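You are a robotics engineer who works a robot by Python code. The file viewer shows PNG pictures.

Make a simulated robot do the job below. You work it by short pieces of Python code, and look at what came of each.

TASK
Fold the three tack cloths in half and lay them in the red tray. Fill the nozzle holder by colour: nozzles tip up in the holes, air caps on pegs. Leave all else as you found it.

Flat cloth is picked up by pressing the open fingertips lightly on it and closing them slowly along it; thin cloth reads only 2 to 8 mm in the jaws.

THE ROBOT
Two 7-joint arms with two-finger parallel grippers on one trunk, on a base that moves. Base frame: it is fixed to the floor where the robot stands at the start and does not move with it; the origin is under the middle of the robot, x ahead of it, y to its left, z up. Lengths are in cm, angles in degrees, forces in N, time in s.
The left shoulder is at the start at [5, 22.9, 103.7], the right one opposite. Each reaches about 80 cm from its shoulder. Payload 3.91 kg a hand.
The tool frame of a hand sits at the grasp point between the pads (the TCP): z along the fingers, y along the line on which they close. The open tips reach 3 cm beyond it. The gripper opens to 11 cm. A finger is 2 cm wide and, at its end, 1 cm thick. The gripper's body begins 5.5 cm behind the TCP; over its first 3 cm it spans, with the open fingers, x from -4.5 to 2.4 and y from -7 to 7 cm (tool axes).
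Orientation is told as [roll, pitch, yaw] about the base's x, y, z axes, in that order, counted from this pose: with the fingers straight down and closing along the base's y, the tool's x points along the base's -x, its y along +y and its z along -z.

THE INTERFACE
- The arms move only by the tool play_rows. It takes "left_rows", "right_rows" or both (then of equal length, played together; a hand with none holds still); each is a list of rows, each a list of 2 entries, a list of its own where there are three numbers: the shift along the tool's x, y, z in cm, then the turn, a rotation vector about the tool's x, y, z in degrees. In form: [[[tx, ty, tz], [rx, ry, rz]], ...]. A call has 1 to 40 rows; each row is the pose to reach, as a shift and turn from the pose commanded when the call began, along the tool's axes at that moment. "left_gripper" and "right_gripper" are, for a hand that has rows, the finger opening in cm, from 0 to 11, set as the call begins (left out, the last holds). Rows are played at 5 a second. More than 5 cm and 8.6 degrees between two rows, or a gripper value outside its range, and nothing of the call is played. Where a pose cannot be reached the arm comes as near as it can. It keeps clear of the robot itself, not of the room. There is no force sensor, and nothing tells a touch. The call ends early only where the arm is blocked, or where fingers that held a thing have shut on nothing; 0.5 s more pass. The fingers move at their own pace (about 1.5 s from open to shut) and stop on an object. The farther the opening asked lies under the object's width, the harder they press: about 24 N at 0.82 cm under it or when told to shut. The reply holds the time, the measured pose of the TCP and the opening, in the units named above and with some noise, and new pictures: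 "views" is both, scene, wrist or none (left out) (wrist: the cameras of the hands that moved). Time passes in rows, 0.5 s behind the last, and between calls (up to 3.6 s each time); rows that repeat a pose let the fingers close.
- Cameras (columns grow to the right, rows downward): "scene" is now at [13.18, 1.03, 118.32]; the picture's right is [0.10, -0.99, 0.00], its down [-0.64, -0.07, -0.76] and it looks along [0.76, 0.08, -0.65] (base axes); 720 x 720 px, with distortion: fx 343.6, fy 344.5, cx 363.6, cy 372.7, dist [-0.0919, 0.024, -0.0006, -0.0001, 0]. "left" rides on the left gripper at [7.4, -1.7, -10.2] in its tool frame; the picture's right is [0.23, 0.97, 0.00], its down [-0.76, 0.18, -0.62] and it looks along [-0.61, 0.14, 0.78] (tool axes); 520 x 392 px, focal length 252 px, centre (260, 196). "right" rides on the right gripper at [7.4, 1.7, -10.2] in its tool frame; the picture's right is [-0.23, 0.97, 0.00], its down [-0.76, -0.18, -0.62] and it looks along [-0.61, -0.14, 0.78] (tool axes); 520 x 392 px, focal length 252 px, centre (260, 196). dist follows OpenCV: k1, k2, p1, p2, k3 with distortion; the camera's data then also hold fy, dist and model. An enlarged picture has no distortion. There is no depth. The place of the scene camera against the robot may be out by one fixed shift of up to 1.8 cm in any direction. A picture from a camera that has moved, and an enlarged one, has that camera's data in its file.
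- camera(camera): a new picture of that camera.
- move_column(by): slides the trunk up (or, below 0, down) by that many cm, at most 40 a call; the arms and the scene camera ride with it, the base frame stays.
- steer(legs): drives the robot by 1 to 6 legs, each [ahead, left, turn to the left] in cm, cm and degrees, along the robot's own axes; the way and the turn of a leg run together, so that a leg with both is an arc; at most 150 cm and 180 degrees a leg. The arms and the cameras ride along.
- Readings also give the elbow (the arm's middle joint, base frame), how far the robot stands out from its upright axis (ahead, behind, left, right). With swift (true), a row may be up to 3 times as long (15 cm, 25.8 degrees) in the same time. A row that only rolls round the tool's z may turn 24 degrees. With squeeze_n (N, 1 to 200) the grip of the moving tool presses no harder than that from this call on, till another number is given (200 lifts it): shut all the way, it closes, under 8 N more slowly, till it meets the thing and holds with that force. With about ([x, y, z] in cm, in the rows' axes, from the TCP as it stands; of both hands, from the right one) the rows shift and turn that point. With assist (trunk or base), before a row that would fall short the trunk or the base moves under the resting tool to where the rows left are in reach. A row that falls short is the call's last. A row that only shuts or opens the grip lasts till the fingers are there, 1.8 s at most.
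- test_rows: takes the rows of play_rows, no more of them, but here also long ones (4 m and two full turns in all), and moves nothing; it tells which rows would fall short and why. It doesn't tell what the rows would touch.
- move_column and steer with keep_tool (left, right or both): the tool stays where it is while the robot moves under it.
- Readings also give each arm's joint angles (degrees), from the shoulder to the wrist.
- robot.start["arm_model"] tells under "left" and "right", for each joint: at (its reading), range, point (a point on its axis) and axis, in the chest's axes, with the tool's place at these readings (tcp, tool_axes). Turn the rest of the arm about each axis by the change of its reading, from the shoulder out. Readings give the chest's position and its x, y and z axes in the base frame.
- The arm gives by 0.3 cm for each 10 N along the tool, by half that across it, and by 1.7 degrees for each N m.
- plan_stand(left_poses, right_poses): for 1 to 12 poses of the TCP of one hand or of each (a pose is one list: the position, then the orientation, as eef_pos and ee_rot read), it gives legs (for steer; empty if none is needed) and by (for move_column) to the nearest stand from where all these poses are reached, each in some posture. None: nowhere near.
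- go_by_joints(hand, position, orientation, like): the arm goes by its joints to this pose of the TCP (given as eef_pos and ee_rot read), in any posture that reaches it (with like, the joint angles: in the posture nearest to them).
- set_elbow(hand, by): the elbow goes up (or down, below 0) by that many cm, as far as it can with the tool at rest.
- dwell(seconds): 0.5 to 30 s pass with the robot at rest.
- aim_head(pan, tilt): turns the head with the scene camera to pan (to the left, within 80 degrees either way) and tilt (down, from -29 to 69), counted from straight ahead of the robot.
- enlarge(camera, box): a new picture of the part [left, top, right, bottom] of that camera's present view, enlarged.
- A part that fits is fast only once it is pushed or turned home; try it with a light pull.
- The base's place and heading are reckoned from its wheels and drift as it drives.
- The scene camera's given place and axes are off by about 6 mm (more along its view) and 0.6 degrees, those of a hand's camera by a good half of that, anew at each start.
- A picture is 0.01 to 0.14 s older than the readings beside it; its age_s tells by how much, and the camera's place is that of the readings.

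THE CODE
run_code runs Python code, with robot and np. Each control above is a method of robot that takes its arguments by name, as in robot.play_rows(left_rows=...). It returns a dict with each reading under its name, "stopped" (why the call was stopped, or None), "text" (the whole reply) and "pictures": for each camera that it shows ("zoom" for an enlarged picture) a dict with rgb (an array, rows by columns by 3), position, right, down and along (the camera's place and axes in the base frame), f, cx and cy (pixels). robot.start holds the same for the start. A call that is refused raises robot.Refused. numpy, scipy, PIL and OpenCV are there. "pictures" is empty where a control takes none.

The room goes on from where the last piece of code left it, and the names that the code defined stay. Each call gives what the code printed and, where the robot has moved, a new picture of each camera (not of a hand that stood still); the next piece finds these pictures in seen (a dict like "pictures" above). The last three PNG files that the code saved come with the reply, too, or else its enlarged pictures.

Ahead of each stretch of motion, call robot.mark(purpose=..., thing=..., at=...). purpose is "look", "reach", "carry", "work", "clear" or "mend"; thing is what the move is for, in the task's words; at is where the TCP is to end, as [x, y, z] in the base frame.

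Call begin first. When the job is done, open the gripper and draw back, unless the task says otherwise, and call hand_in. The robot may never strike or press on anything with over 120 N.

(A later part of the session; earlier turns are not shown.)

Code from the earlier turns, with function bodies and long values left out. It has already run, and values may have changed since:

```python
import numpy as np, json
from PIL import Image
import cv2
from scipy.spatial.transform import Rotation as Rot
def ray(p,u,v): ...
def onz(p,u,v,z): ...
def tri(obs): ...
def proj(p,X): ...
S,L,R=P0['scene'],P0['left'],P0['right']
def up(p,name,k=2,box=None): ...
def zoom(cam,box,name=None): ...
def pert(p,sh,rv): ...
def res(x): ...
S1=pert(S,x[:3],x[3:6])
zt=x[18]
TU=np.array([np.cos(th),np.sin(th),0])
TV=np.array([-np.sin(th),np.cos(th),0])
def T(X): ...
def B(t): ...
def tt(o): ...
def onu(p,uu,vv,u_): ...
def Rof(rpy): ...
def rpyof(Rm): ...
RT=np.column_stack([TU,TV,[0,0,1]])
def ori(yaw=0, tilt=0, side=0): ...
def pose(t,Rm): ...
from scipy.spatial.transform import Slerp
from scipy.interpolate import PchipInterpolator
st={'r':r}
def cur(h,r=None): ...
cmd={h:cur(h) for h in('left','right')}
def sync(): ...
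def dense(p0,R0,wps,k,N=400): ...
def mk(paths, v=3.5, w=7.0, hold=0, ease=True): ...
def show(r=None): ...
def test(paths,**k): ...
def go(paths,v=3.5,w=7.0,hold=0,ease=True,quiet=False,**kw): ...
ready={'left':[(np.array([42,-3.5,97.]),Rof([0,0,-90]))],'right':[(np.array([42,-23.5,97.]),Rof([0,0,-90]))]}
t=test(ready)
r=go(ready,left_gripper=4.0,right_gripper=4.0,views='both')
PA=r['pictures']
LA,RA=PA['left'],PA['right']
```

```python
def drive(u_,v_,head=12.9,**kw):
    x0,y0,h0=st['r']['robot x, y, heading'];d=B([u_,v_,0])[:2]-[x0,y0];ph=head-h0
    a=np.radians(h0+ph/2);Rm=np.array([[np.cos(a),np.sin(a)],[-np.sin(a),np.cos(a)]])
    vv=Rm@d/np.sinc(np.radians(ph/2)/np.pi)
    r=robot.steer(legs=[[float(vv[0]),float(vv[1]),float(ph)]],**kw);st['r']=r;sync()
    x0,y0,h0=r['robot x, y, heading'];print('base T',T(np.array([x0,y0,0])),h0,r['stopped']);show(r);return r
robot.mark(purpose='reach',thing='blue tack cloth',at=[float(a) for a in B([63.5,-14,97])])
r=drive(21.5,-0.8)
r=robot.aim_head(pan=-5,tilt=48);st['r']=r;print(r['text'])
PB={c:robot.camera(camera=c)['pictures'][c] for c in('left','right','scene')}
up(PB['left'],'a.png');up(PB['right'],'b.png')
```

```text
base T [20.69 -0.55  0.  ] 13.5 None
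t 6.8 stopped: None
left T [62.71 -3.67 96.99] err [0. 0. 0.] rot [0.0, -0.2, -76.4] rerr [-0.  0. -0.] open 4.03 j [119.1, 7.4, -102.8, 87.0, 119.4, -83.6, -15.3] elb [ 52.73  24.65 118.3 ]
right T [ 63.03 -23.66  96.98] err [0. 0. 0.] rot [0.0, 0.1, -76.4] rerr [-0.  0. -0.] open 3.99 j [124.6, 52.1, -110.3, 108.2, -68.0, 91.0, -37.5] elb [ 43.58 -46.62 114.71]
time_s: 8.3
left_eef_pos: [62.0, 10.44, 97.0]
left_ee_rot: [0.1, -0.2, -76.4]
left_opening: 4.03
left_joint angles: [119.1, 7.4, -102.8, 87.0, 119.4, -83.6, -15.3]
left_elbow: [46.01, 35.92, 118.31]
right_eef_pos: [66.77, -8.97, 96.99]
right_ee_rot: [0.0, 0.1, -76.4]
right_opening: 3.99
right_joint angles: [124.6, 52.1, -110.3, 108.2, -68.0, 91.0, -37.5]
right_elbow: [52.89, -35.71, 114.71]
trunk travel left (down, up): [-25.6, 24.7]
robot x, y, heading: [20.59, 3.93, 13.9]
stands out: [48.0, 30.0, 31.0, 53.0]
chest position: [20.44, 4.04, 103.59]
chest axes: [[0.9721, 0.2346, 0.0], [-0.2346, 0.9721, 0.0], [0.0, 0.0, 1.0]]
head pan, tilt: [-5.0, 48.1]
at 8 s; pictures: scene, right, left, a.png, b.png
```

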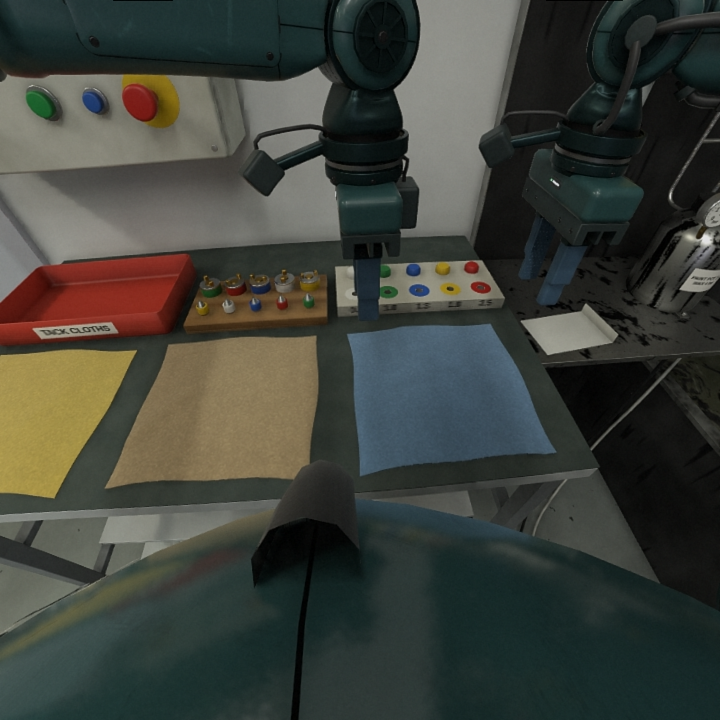

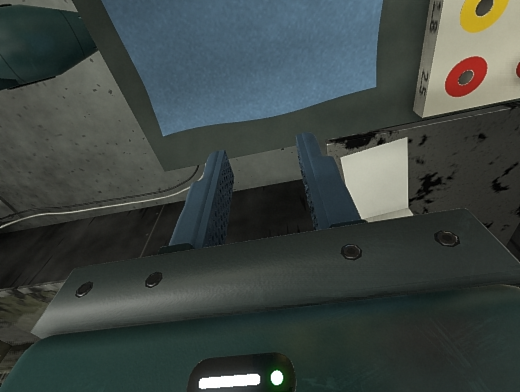

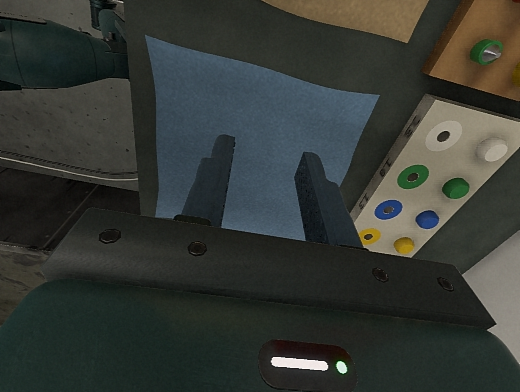

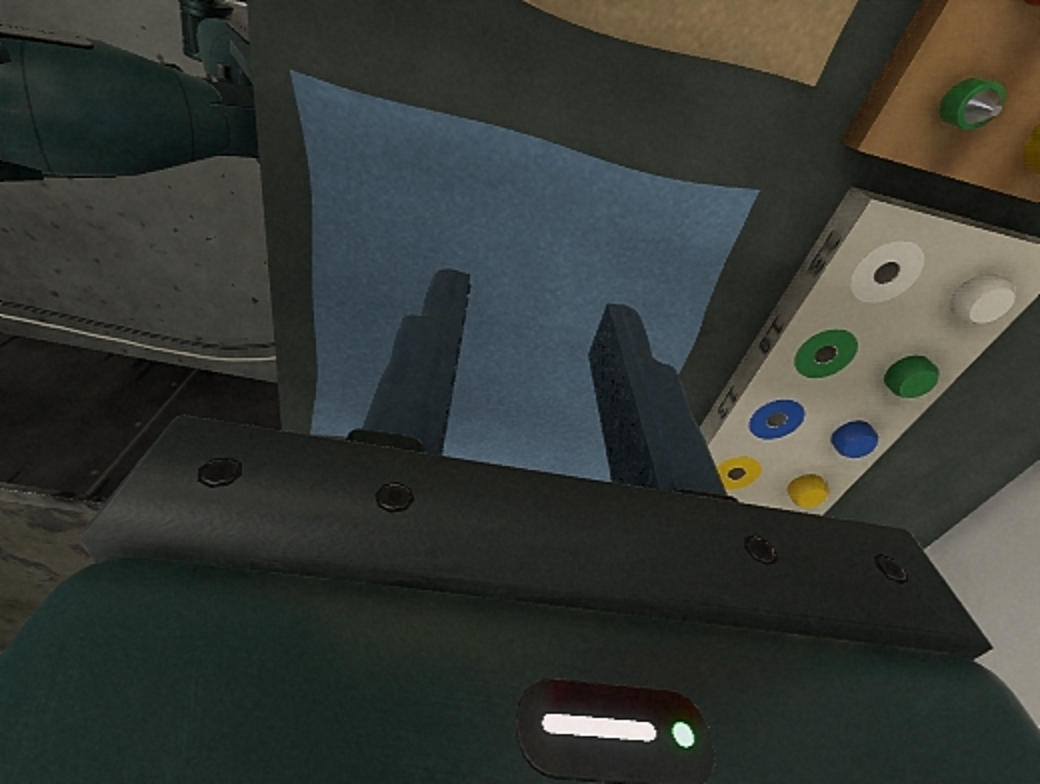

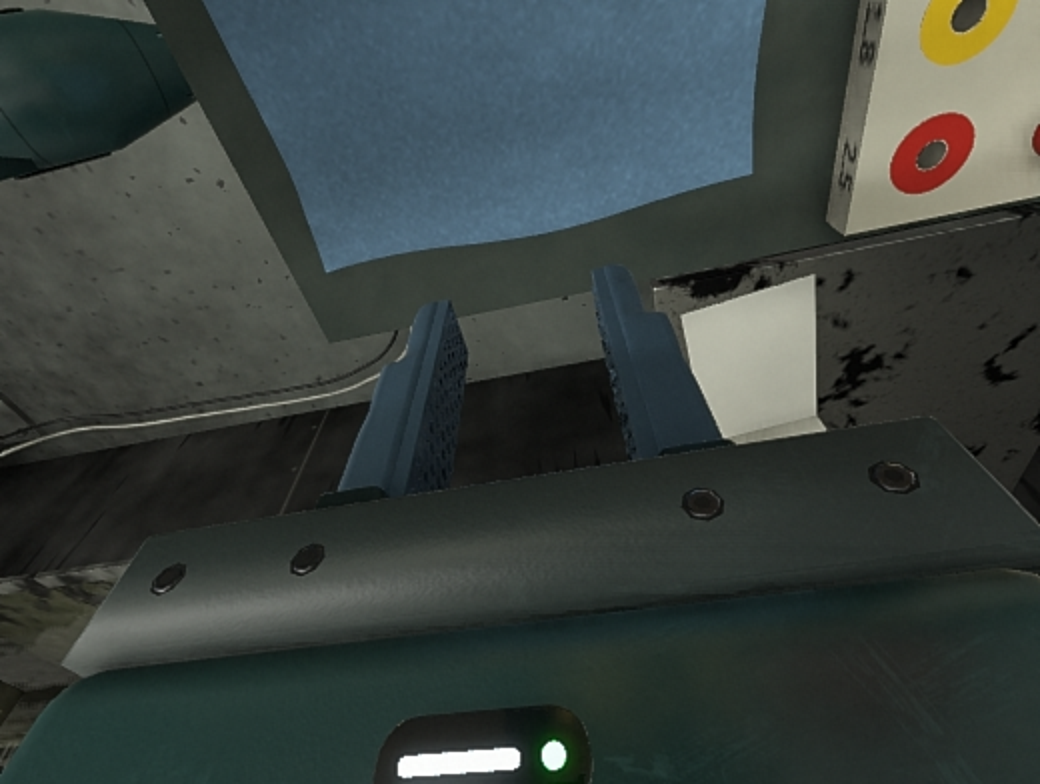

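```python
LB,RB,SB=PB['left'],PB['right'],PB['scene']
pts={'bnl':[('L',145,35.5),('S',362,475)],'bfl':[('L',379.5,95.3),('S',347.5,334)],
'bnr':[('R',163.3,135.7),('S',556,452)],'bfr':[('R',376,86.7),('S',491,323.5)],
'tfr':[('L',407.7,42.7),('S',316,336)],'tab':[('R',165,170.7),('S',599,468)]}
C={'L':LB,'R':RB,'S':SB}
for n,o_ in pts.items():
    print(n,[T(onz(C[c],u,v,77.6)) for c,u,v in o_],tt([(C[c],u,v) for c,u,v in o_]))
print('yellow hole',tt([(LB,368.7,236.3),(RB,484.3,7)]))
print('panel corner',tt([(S,236,193),(SB,228,155)]),'back',tt([(S,247,185),(SB,245,134)]),'estop',tt([(S,177,158),(SB,139,102)]), 'screw',tt([(S,228.5,192.5),(SB,214,149)]))
```

```text
bnl [array([50.49, -2.08, 77.6 ]), array([51.71, -2.52, 77.6 ])] (array([51.  , -2.15, 78.92]), [0.33, 0.33])
bfl [array([76.26, -1.71, 77.6 ]), array([77.48, -1.9 , 77.6 ])] (array([75.54, -1.65, 79.2 ]), [0.24, 0.24])
bnr [array([ 49.79, -27.13,  77.6 ]), array([ 52.61, -28.06,  77.6 ])] (array([ 51.21, -26.11,  80.43]), [0.02, 0.02])
bfr [array([ 75.65, -26.8 ,  77.6 ]), array([ 78.47, -27.66,  77.6 ])] (array([ 74.39, -25.42,  81.13]), [0.13, 0.13])
tfr [array([76.31,  3.63, 77.6 ]), array([77.39,  3.48, 77.6 ])] (array([75.52,  3.46, 79.21]), [0.18, 0.18])
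tab [array([ 47.67, -32.02,  77.6 ]), array([ 49.81, -32.79,  77.6 ])] (array([ 48.89, -30.95,  79.78]), [0.08, 0.08])
yellow hole (array([ 84.12, -21.11,  80.01]), [0.54, 0.54])
panel corner (array([ 90.65,  14.44, 102.42]), [0.09, 0.09]) back (array([116.1 ,  16.72,  99.38]), [0.29, 0.29]) estop (array([ 88.64,  23.6 , 109.63]), [0.03, 0.03]) screw (array([ 91.03,  16.19, 102.87]), [0.31, 0.31])
at 8 s; pictures: none, as the robot has not moved
```

```python
OC=ori(-90)
robot.mark(purpose='reach',thing='blue tack cloth',at=[float(a) for a in B([63.1,-14.5,80.8])])
r=go({'left':[(B([63.3,-4.8,87.5]),OC)],'right':[(B([62.8,-24.1,87.5]),OC)]},v=3,views='both')
PC=r['pictures'];LC,RC=PC['left'],PC['right']
up(LC,'a.png');up(RC,'b.png')
```

```text
t 9.8 stopped: None
left T [63.31 -4.77 87.49] err [ 0.01  0.03 -0.01] rot [0.1, -0.1, -76.9] rerr [-0.1 -0.1  0.2] open 4.03 j [110.3, 4.4, -108.8, 88.4, 111.5, -74.5, -12.9] elb [ 54.84  23.16 113.79]
right T [ 62.84 -24.06  87.48] err [ 0.04  0.04 -0.02] rot [0.0, 0.1, -76.9] rerr [0.1 0.  0.2] open 3.99 j [114.6, 54.5, -114.7, 113.4, -78.7, 80.6, -34.7] elb [ 44.44 -47.43 110.89]
at 10 s; pictures: scene, right, left, a.png, b.png
```

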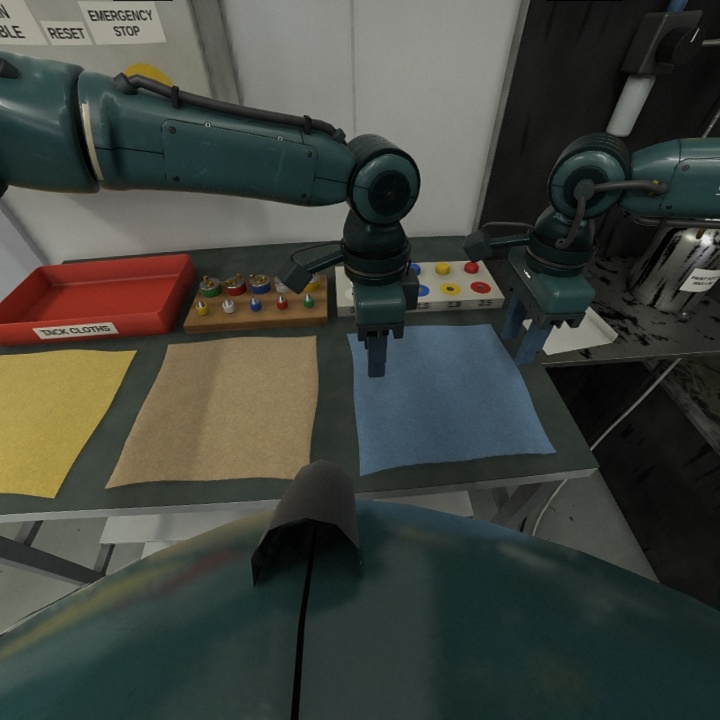

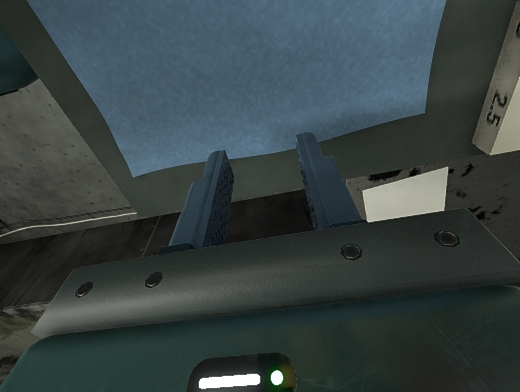

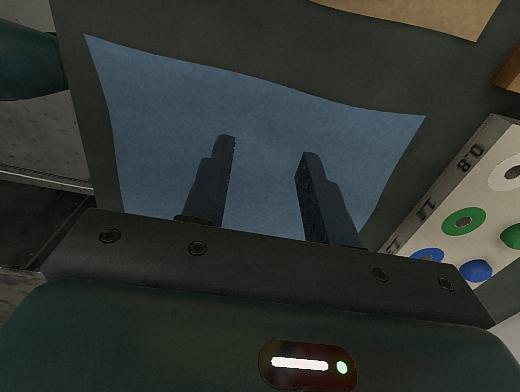

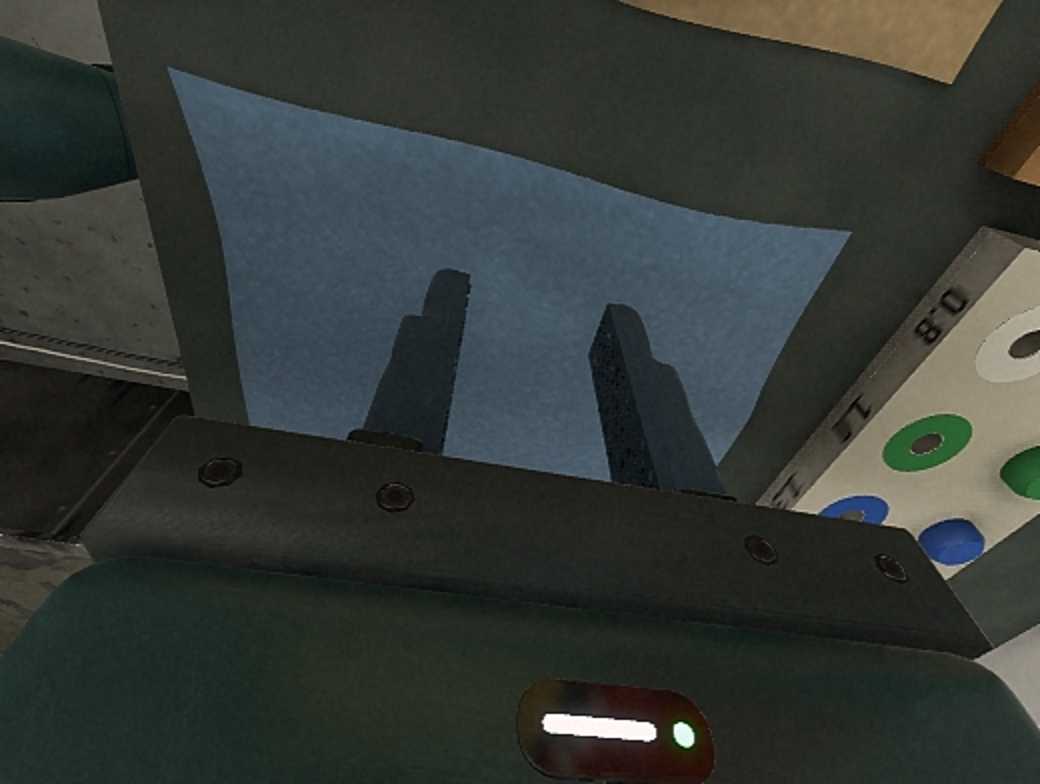

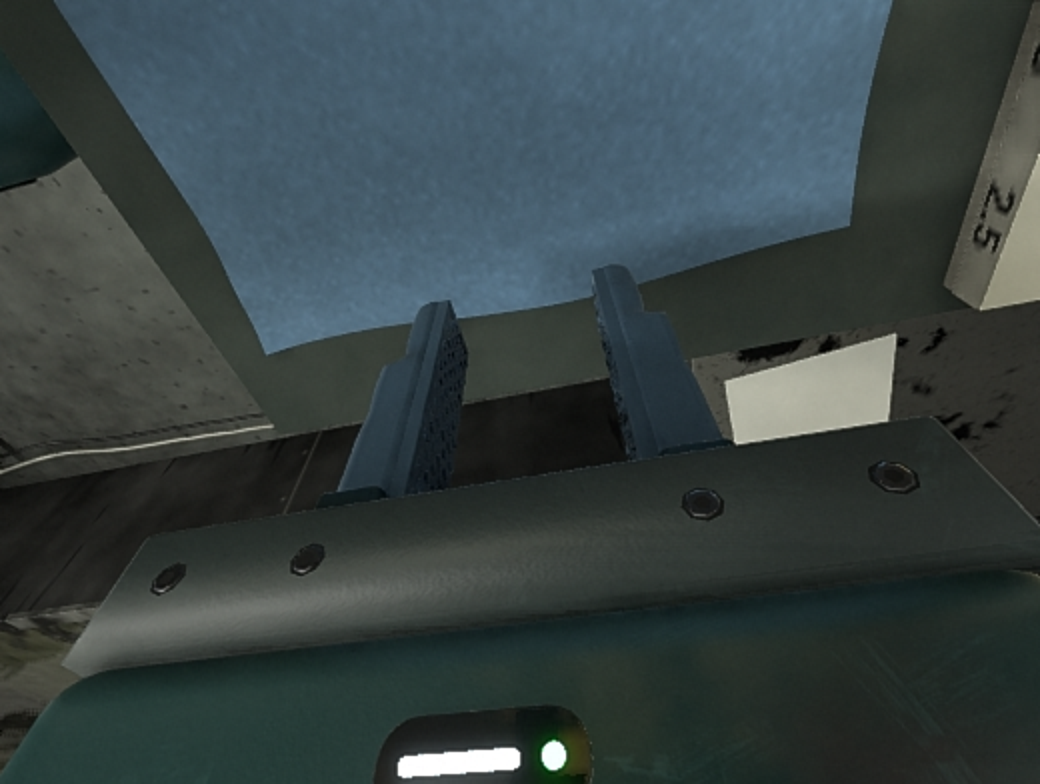

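```python
Lp=[((145,35.5),(83.7,33.5)),((379.5,95.3),(425.7,116)),((407.7,42.7),(475.7,42))]
Rp=[((163.3,135.7),(133.3,177.3)),((376,86.7),(425,112.5)),((165,170.7),(138,217))]
for nm,(A,Bc,pp) in dict(L=(LB,LC,Lp),R=(RB,RC,Rp)).items():
    for a,b in pp: print(nm,tt([(A,*a),(Bc,*b)]))
    for z_ in (77.5,78,78.5,79):
        a0,a1=onz(A,*pp[0][0],z_),onz(A,*pp[1][0],z_);b0,b1=onz(Bc,*pp[0][1],z_),onz(Bc,*pp[1][1],z_)
        print(z_,np.linalg.norm(a0-a1).round(2),np.linalg.norm(b0-b1).round(2),T((a0+a1)/2),T((b0+b1)/2))
def overlay(p,pts,name,k=3,box=None):
    im=np.array(Image.fromarray(p['rgb']).resize((p['rgb'].shape[1]*k,p['rgb'].shape[0]*k),Image.BICUBIC))
    for X in pts:
        u,v=proj(p,X);cv2.drawMarker(im,(int(round((u+.0)*k)),int(round((v+.0)*k))),(255,0,255),cv2.MARKER_CROSS,9,1)
    im=Image.fromarray(im)
    if box: im=im.crop([b*k for b in box])
    im.save(name)
for h,c,nm in(('left',LC,'a.png'),('right',RC,'b.png')):
    p,Rm=cur(h);o_=st['r'][h+'_opening']/2
    pts_=[p+Rm@np.array([a,sg*b,c_]) for a in(-1,1) for sg in(-1,1) for b in(o_,) for c_ in(3,0)]+[p+Rm@np.array([1,sg*(o_+1),3]) for sg in(-1,1)]
    overlay(c,pts_,nm,5,(160,110,380,260))
```

```text
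L (array([50.64, -1.96, 78.05]), [0.03, 0.03])
L (array([75.91, -1.58, 78.29]), [0.01, 0.01])
L (array([75.93,  3.61, 78.34]), [0.02, 0.02])
77.5 25.87 26.16 [63.38 -1.91 77.5 ] [63.41 -1.9  77.5 ]
78 25.43 25.51 [63.34 -1.82 78.  ] [63.37 -1.79 78.  ]
78.5 25.0 24.87 [63.3  -1.72 78.5 ] [63.32 -1.67 78.5 ]
79 24.56 24.22 [63.26 -1.63 79.  ] [63.27 -1.56 79.  ]
R (array([ 50.31, -26.76,  78.62]), [0.01, 0.01])
R (array([ 75.36, -26.46,  78.46]), [0.04, 0.04])
R (array([ 48.25, -31.39,  78.68]), [0.07, 0.07])
77.5 25.95 26.45 [ 62.71 -27.    77.5 ] [ 62.7  -27.14  77.5 ]
78 25.51 25.8 [ 62.75 -26.82  78.  ] [ 62.75 -26.88  78.  ]
78.5 25.08 25.14 [ 62.78 -26.64  78.5 ] [ 62.79 -26.62  78.5 ]
79 24.64 24.49 [ 62.82 -26.46  79.  ] [ 62.84 -26.36  79.  ]
at 10 s; pictures: a.png, b.png
```

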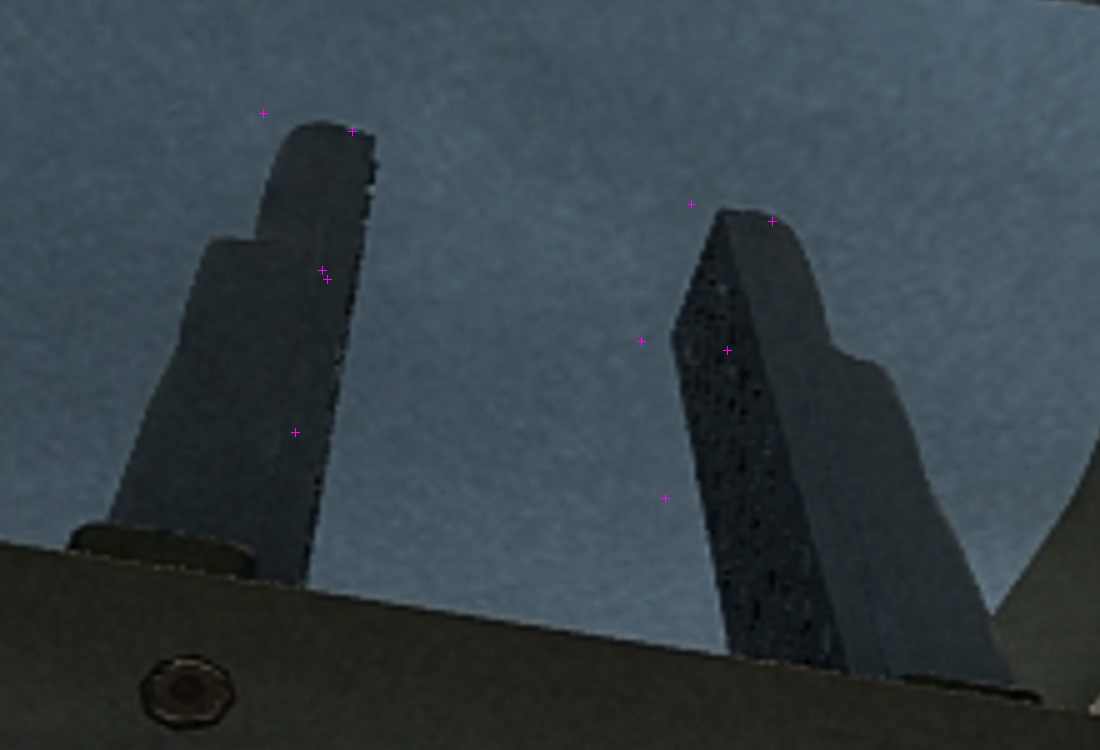

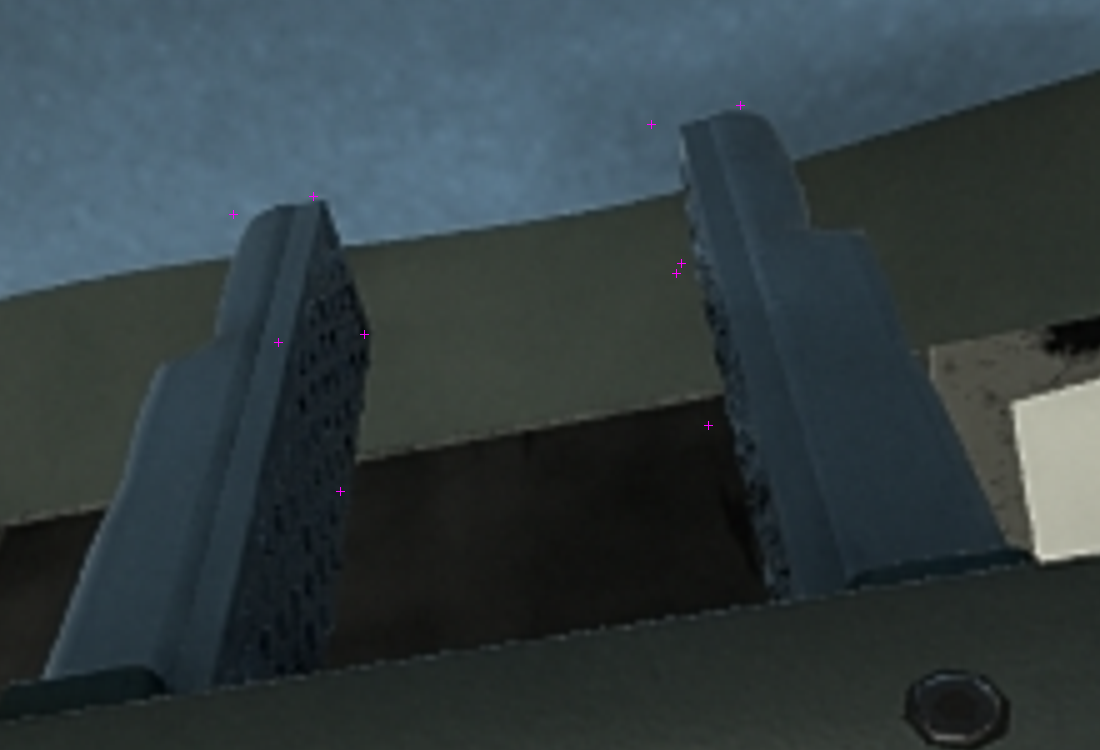

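```python
def topview(p,z_,u0,u1,v0,v1,res=20):
    # rows: u from u1 (top) down to u0; columns: v from v1 (left) to v0
    us=u1-(np.arange(int((u1-u0)*res))+.5)/res;vs=v1-(np.arange(int((v1-v0)*res))+.5)/res
    U,V=np.meshgrid(us,vs,indexing='ij');X=U[...,None]*TU+V[...,None]*TV+np.array([0,0,z_])-p['position']
    d=X@p['along'];xx=X@p['right']/d;yy=X@p['down']/d
    if p.get('dist') is not None:
        k1,k2,p1,p2,k3=p['dist'];r2=xx*xx+yy*yy;q=1+k1*r2+k2*r2**2;xx,yy=xx*q+2*p1*xx*yy+p2*(r2+2*xx*xx),yy*q+p1*(r2+2*yy*yy)+2*p2*xx*yy
    mx=(p['f']*xx+p['cx']-.5).astype('f4');my=(p.get('fy',p['f'])*yy+p['cy']-.5).astype('f4');mx[d<=0]=-9
    return cv2.remap(p['rgb'],mx,my,cv2.INTER_CUBIC),us,vs
def edges(p,z_,v_,test_):
    im,us,vs=topview(p,z_,46,80,v_-.25,v_+.25);c=im.astype(float).mean(1);m=test_(c);return us[m].min(),us[m].max()
isblue=lambda c:(c[:,2]-c[:,0])>18
for p,z_,vv in((LC,78.2,(-2.5,-4.5,-7,-10)),(LB,78.2,(-2.5,-4.5,-7,-10)),(RC,78.55,(-26,-24,-22)),(RB,78.55,(-26,-24,-22))):
    print([(v_,np.round(e:=edges(p,z_,v_,isblue),2),round(np.mean(e),2)) for v_ in vv])
r=go({'left':[(B([63.2,-4.7,81.15]),OC)],'right':[(B([62.7,-23.9,81.5]),OC)]},v=1.6,views='both')
```

```text
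[(-2.5, array([50.88, 76.03]), np.float64(63.45)), (-4.5, array([51.32, 76.08]), np.float64(63.7)), (-7, array([51.68, 76.28]), np.float64(63.98)), (-10, array([51.78, 76.68]), np.float64(64.22))]
[(-2.5, array([50.88, 76.03]), np.float64(63.45)), (-4.5, array([51.32, 76.08]), np.float64(63.7)), (-7, array([51.68, 76.22]), np.float64(63.95)), (-10, array([51.78, 76.68]), np.float64(64.22))]
[(-26, array([50.38, 75.28]), np.float64(62.82)), (-24, array([50.62, 75.18]), np.float64(62.9)), (-22, array([50.92, 75.18]), np.float64(63.05))]
[(-26, array([50.32, 75.32]), np.float64(62.82)), (-24, array([50.58, 75.18]), np.float64(62.88)), (-22, array([50.82, 75.22]), np.float64(63.02))]
t 11.3 stopped: None
left T [63.28 -4.73 81.54] err [ 0.08 -0.03  0.39] rot [0.4, -0.2, -76.9] rerr [-0.2 -0.4  0.2] open 3.99 j [104.8, 3.2, -113.3, 88.7, 106.1, -68.4, -11.0] elb [ 55.73  22.54 110.89]
right T [ 62.73 -23.84  81.52] err [0.03 0.06 0.02] rot [0.0, 0.1, -76.9] rerr [0.1 0.  0.2] open 3.99 j [108.5, 53.2, -119.0, 113.5, -85.1, 72.8, -32.8] elb [ 45.68 -46.97 109.1 ]
at 11 s; pictures: scene, right, left
```

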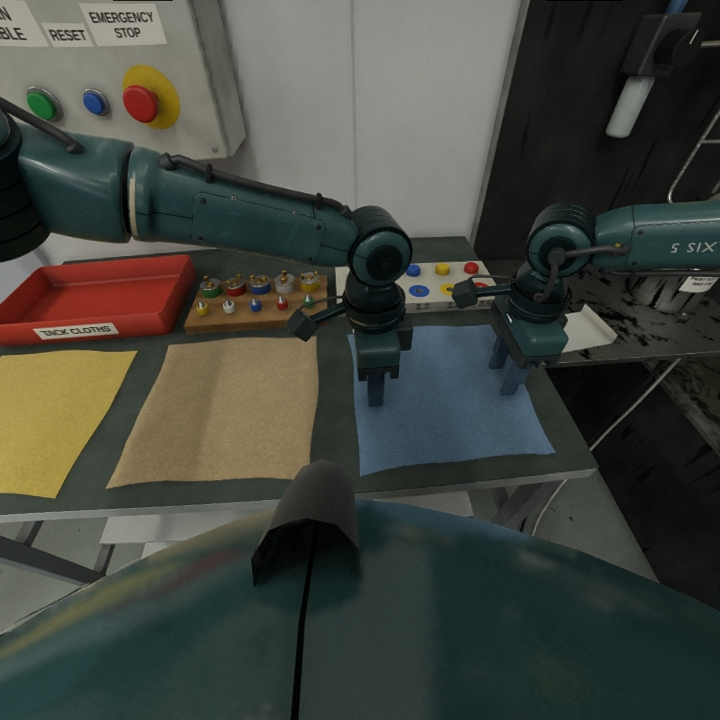

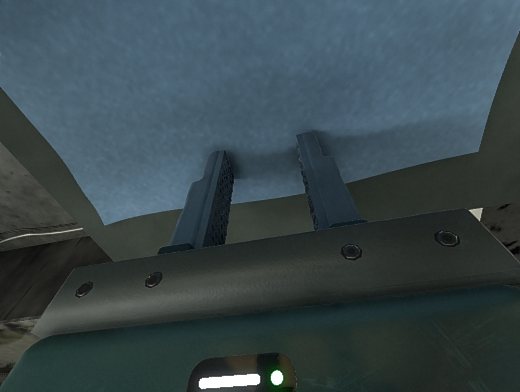

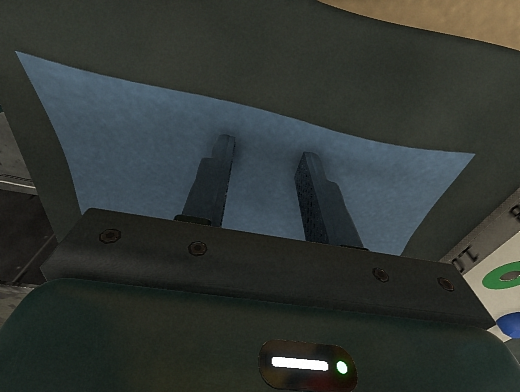

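```python
r=go({'left':[(B([63.2,-4.7,81.38]),OC)],'right':[(B([62.7,-23.9,81.25]),OC)]},ease=False)
```

```text
t 12.4 stopped: None
left T [63.27 -4.73 81.55] err [ 0.07 -0.03  0.17] rot [0.5, -0.1, -76.9] rerr [-0.1 -0.5  0.2] open 4.03 j [104.9, 3.1, -113.3, 88.8, 106.1, -68.5, -10.9] elb [ 55.73  22.54 110.89]
right T [ 62.75 -23.87  81.31] err [0.05 0.03 0.06] rot [0.1, 0.2, -76.9] rerr [ 0.2 -0.1  0.2] open 3.99 j [108.3, 53.3, -119.1, 113.5, -85.4, 72.6, -32.8] elb [ 45.55 -47.05 109.01]
at 12 s; pictures: scene
```

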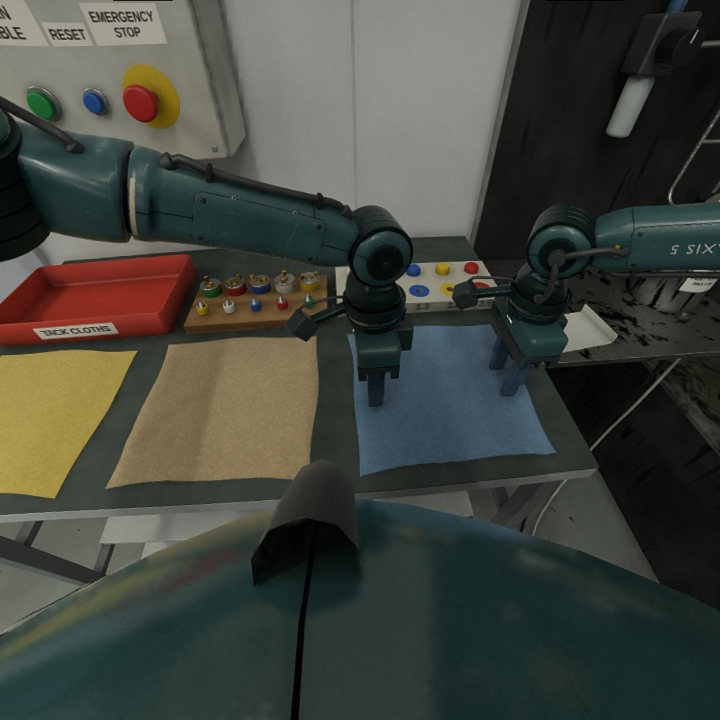

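```python
r=go({'right':[(B([62.7,-23.9,81.12]),OC)]},ease=False)
def still(hands,n=1,**kw):
    r=robot.play_rows(**{h+'_rows':[[[0,0,0],[0,0,0]]]*n for h in hands},**kw);st['r']=r
    if r['stopped']: print(r['text'])
    show(r);return r
if 0.1<cur('right')[0][2]-81.12:
    robot.mark(purpose='reach',thing='blue tack cloth',at=[float(a) for a in B([63,-14.3,81.4])])
    r=still(['left','right'],8,left_gripper=0,right_gripper=0,squeeze_n=7.5,views='both')
```

```text
t 12.6 stopped: None
left T [63.26 -4.73 81.55] err [ 0.06 -0.03  0.17] rot [0.5, -0.1, -76.9] rerr [-0.1 -0.5  0.2] open 4.03 j [104.9, 3.1, -113.3, 88.7, 106.1, -68.5, -10.9] elb [ 55.73  22.54 110.89]
right T [ 62.76 -23.85  81.3 ] err [0.06 0.05 0.18] rot [0.1, 0.2, -77.0] rerr [ 0.2 -0.1  0.1] open 3.99 j [108.3, 53.3, -119.1, 113.5, -85.4, 72.5, -32.8] elb [ 45.66 -47.08 109.  ]
t 19.2 stopped: None
left T [63.23 -4.74 81.55] err [ 0.03 -0.04  0.17] rot [0.3, 0.1, -77.1] rerr [ 0.1 -0.3 -0. ] open 0.0 j [104.7, 3.0, -113.1, 88.6, 106.0, -69.0, -11.1] elb [ 55.82  22.51 110.8 ]
right T [ 62.66 -23.83  81.31] err [-0.04  0.07  0.19] rot [-0.1, 0.0, -77.0] rerr [-0.   0.1  0.1] open 1.02 j [108.2, 53.2, -118.9, 113.5, -85.4, 72.8, -32.6] elb [ 45.64 -46.98 108.99]
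at 19 s; pictures: scene, right, left
```

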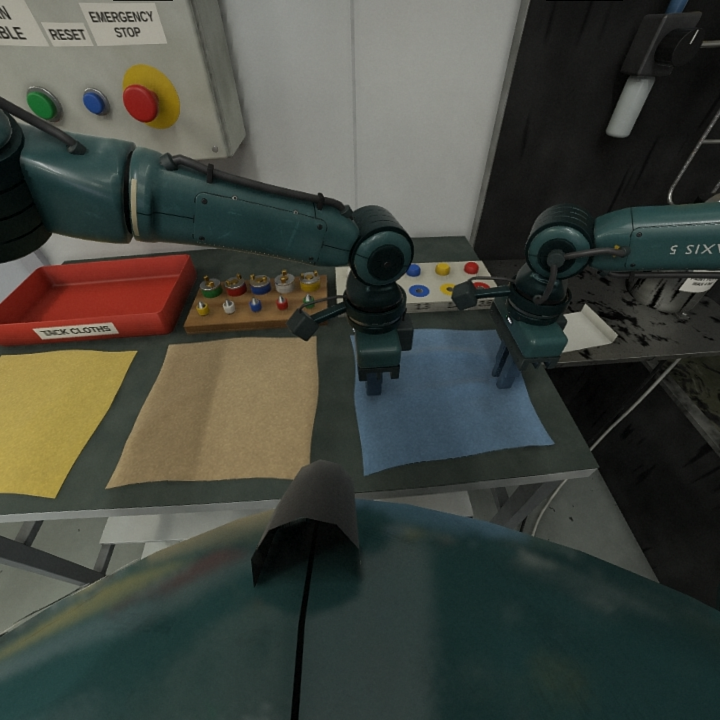

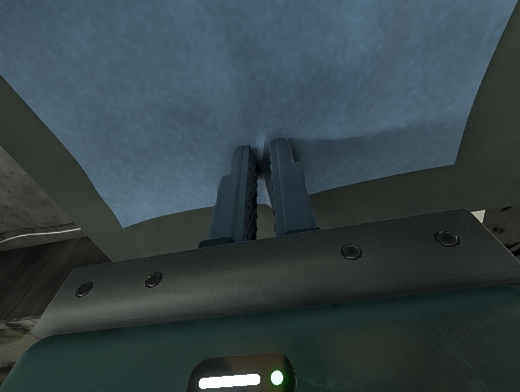

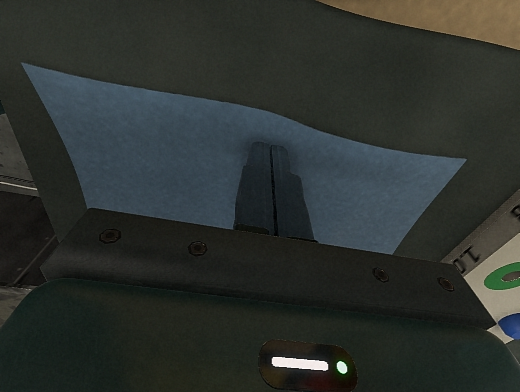

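```python
zl=zoom('left',[190,80,350,200],'a.png');zr=zoom('right',[185,90,345,210],'b.png');zs=zoom('scene',[330,300,580,490],'c.png')
PD=r['pictures']
for c,z_,uv in(('left',78.4,[(21,62.5),(466,158.5)]),('right',78.4,[(122,227),(455,164)])):
    print([T(onz(PD[c],*a,z_)) for a in uv])
```

```text
[array([50.94, -2.28, 78.4 ]), array([75.44, -1.98, 78.4 ])]
[array([ 51.37, -27.23,  78.4 ]), array([ 74.05, -26.88,  78.4 ])]
at 19 s; pictures: a.png, b.png, c.png
```

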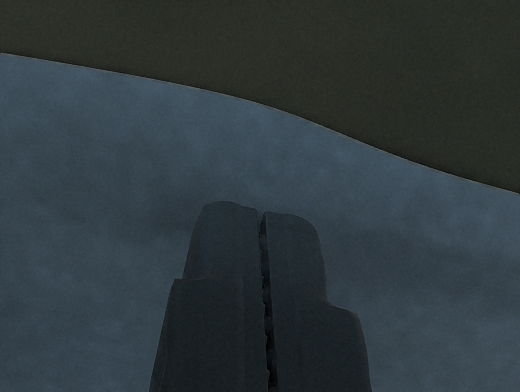

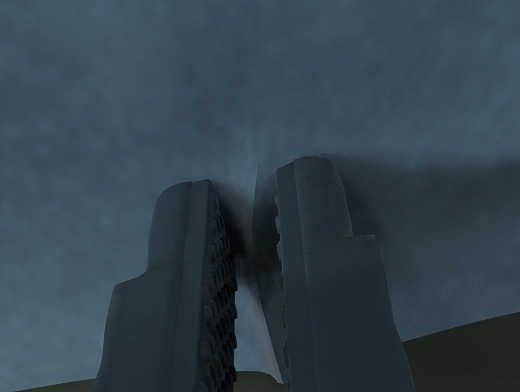

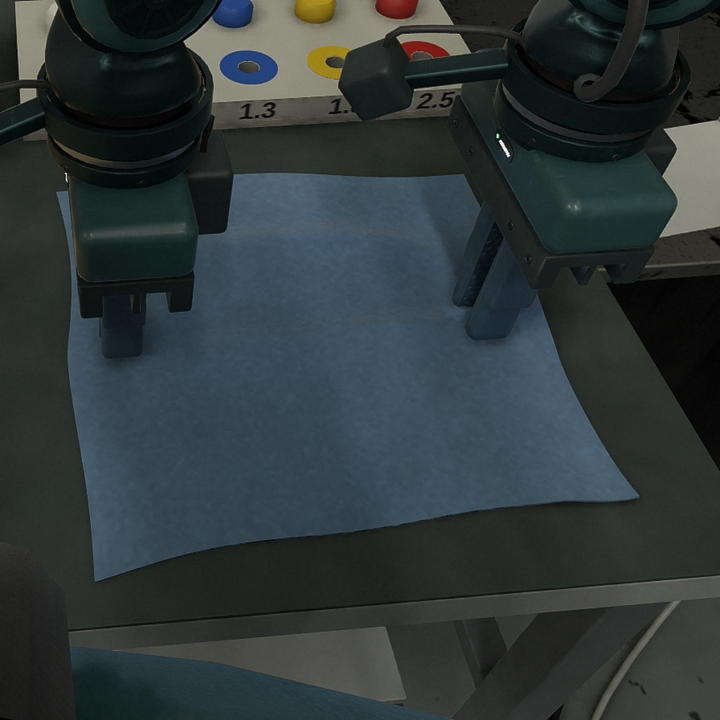

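```python
robot.mark(purpose='mend',thing='blue tack cloth',at=[float(a) for a in B([62.95,-5.0,81.45])])
r=go({'left':[(B([63.1,-4.8,82.6]),OC)]},ease=False,quiet=True)
r=go({'left':[(B([63.0,-5.0,83.0]),OC),(B([62.95,-5.0,81.43]),OC)]},v=.6,left_gripper=5.0,squeeze_n=200,views='both')
zl=zoom('left',[170,70,370,220],'a.png')
```

```text
t 21.6 stopped: None
left T [62.97 -4.98 81.56] err [0.02 0.02 0.13] rot [0.4, 0.1, -77.1] rerr [ 0.1 -0.4 -0. ] open 4.98 j [105.2, 2.6, -113.4, 88.8, 106.4, -68.4, -10.6] elb [ 55.76  22.21 111.01]
right T [ 62.68 -23.87  81.31] err [-0.02  0.03  0.19] rot [-0.1, 0.0, -77.0] rerr [-0.   0.1  0.1] open 0.76 j [108.1, 53.2, -118.9, 113.4, -85.4, 72.9, -32.6] elb [ 45.65 -46.99 109.  ]
at 22 s; pictures: scene, left, a.png
```

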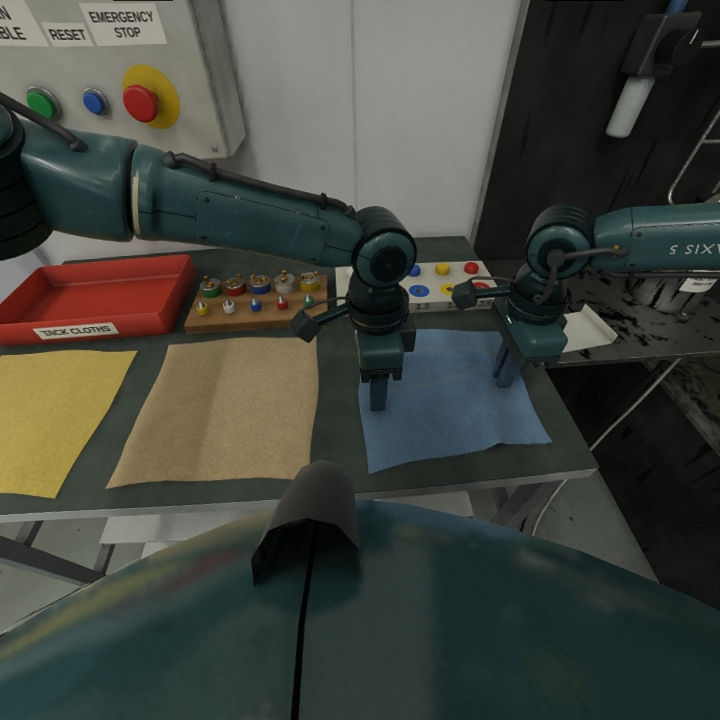

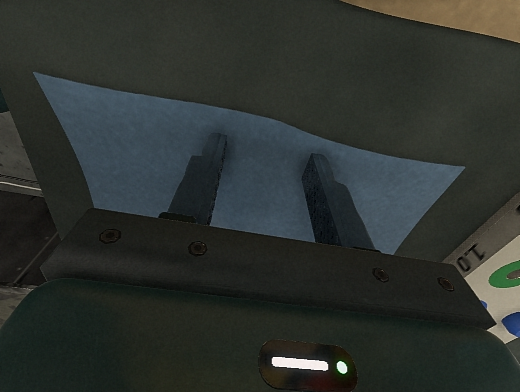

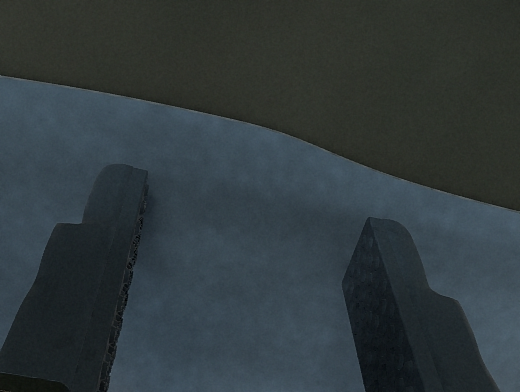

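```python
p=r['pictures']['left'];print([T(onz(p,*a,78.4)) for a in [(33,71.5),(465.5,166.5)]])
zs=zoom('scene',[330,300,580,490],'c.png')
r=still(['left'],1,left_gripper=0,squeeze_n=7.5,views='both')
zl=zoom('left',[190,80,350,200],'a.png');zr=zoom('right',[100,20,500,320],'b.png')
```

```text
[array([51.1 , -2.87, 78.4 ]), array([75.63, -2.78, 78.4 ])]
t 25.6 stopped: None
left T [62.97 -5.   81.57] err [0.02 0.   0.14] rot [0.3, -0.2, -76.9] rerr [-0.2 -0.3  0.2] open 0.26 j [104.9, 2.8, -113.2, 88.8, 106.3, -68.5, -10.5] elb [ 55.77  22.31 110.89]
right T [ 62.67 -23.86  81.31] err [-0.03  0.04  0.19] rot [-0.1, 0.0, -77.0] rerr [-0.   0.1  0.1] open 0.76 j [108.1, 53.2, -118.9, 113.4, -85.4, 72.9, -32.6] elb [ 45.65 -46.99 109.  ]
at 26 s; pictures: scene, left, c.png, a.png, b.png
```

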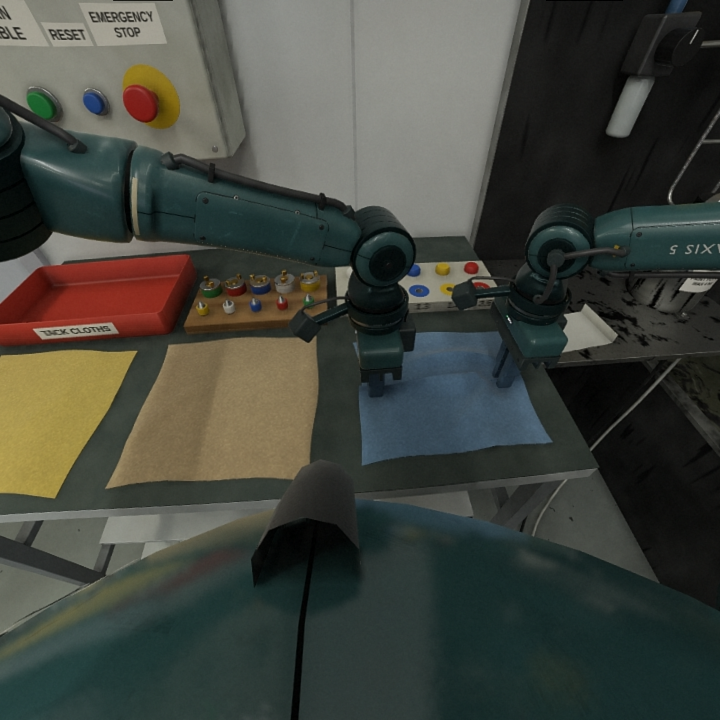

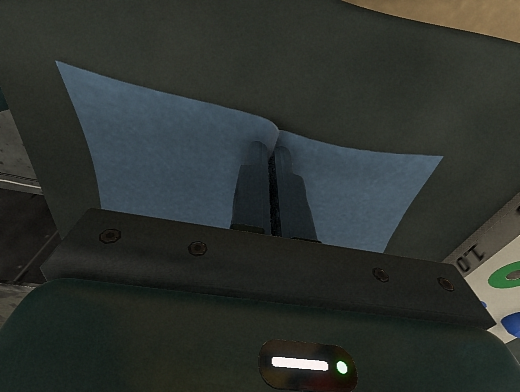

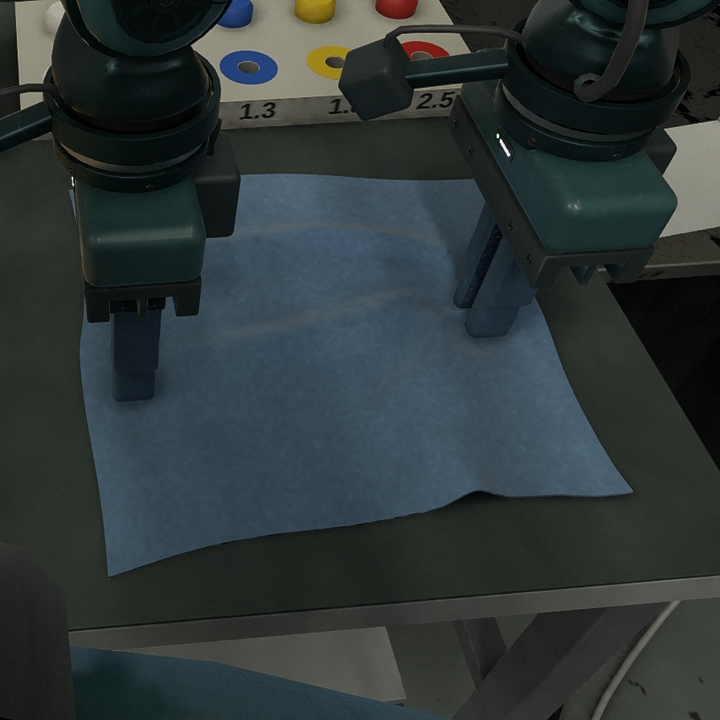

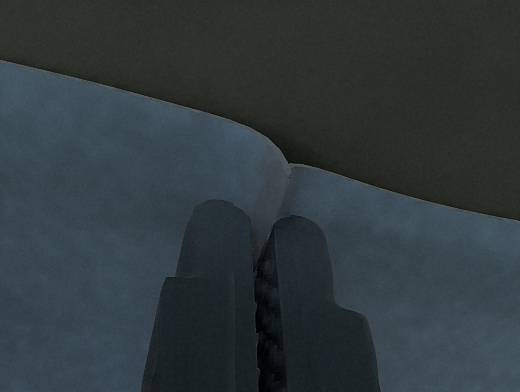

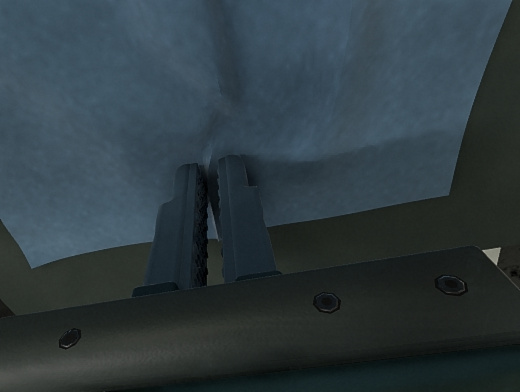

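```python
robot.mark(purpose='work',thing='blue tack cloth',at=[float(a) for a in B([63,-14.4,97])])
r=still(['left','right'],1,left_gripper=0,right_gripper=0,squeeze_n=20)
r=go({'left':[(B([62.95,-5.0,97]),OC)],'right':[(B([62.8,-23.9,96.8]),OC)]},v=1.8,views='both')
zs=zoom('scene',[320,220,600,500],'c.png')
```

```text
t 26.4 stopped: None
left T [62.98 -4.99 81.57] err [0.03 0.01 0.14] rot [0.2, -0.2, -76.9] rerr [-0.2 -0.2  0.2] open 0.26 j [104.9, 2.8, -113.2, 88.8, 106.3, -68.5, -10.6] elb [ 55.77  22.31 110.89]
right T [ 62.65 -23.86  81.3 ] err [-0.05  0.04  0.18] rot [-0.1, -0.1, -77.0] rerr [-0.1  0.1  0.1] open 0.23 j [108.1, 53.2, -118.9, 113.5, -85.5, 72.9, -32.5] elb [ 45.65 -46.99 109.  ]
t 29.1 stopped: None
left T [63.   -5.03 97.05] err [ 0.05 -0.03  0.05] rot [0.1, -0.2, -76.9] rerr [-0.2 -0.1  0.2] open 0.26 j [118.6, 4.9, -102.4, 84.2, 119.5, -84.1, -15.8] elb [ 53.06  23.35 118.11]
right T [ 62.83 -23.87  96.77] err [ 0.03  0.03 -0.03] rot [-0.1, -0.1, -76.9] rerr [-0.1  0.1  0.2] open 0.23 j [124.8, 52.6, -110.7, 108.9, -68.2, 91.0, -36.9] elb [ 43.46 -46.78 114.61]
at 29 s; pictures: scene, right, left, c.png
```

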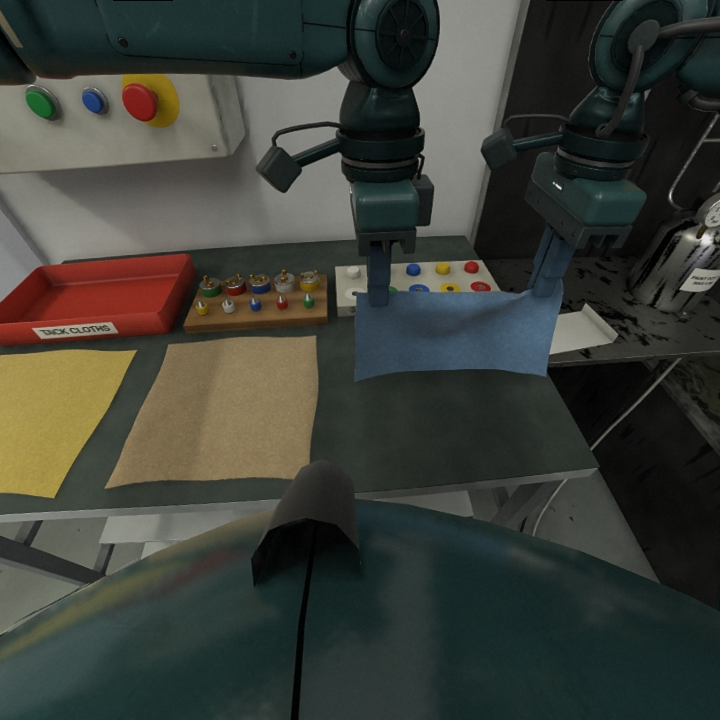

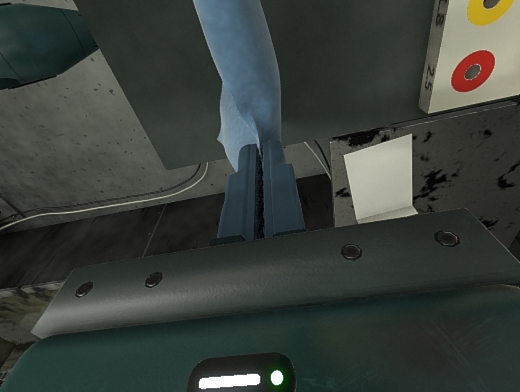

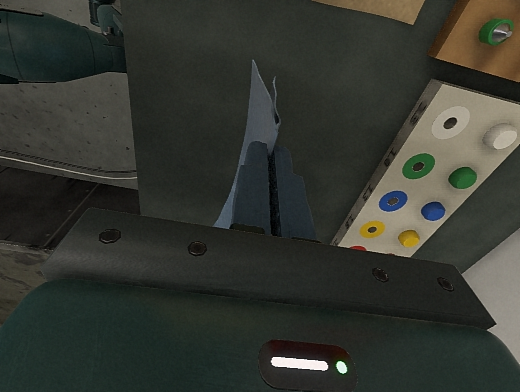

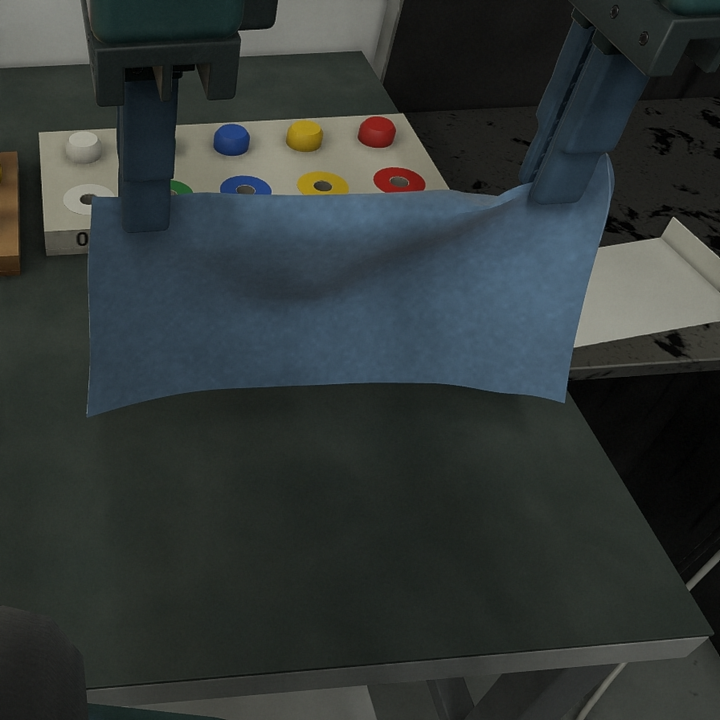

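```python
robot.mark(purpose='carry',thing='blue tack cloth',at=[float(a) for a in B([83,44.7,83])])
r=drive(24.5,33)
r=robot.aim_head(pan=14,tilt=42);st['r']=r;sync();show()
PE={c:robot.camera(camera=c)['pictures'][c] for c in('left','right','scene')}
up(PE['scene'],'a.png',2,(60,0,660,500));up(PE['left'],'b.png')
```

```text
base T [24.95 32.77  0.  ] 12.4 None
t 32.9 stopped: None
left T [66.56 27.64 97.05] err [0. 0. 0.] rot [0.1, -0.2, -78.0] rerr [ 0. -0.  0.] open 0.26 j [118.6, 5.0, -102.4, 84.2, 119.4, -84.0, -15.8] elb [ 57.08  56.16 117.99]
right T [65.99  8.77 96.76] err [0. 0. 0.] rot [-0.1, -0.2, -78.0] rerr [ 0. -0.  0.] open 0.23 j [124.8, 52.7, -110.7, 109.0, -68.3, 91.0, -36.8] elb [ 46.21 -13.74 114.6 ]
t 34.2 stopped: None
left T [66.58 27.62 97.03] err [0. 0. 0.] rot [0.1, -0.2, -78.0] rerr [ 0. -0.  0.] open 0.26 j [118.6, 4.9, -102.4, 84.2, 119.4, -84.0, -15.8] elb [ 57.17  56.16 118.11]
right T [66.01  8.75 96.74] err [0. 0. 0.] rot [-0.1, -0.1, -78.0] rerr [-0.  0.  0.] open 0.23 j [124.8, 52.7, -110.6, 109.0, -68.3, 91.0, -36.9] elb [ 46.21 -13.74 114.6 ]
at 34 s; pictures: scene, right, left, a.png, b.png
```

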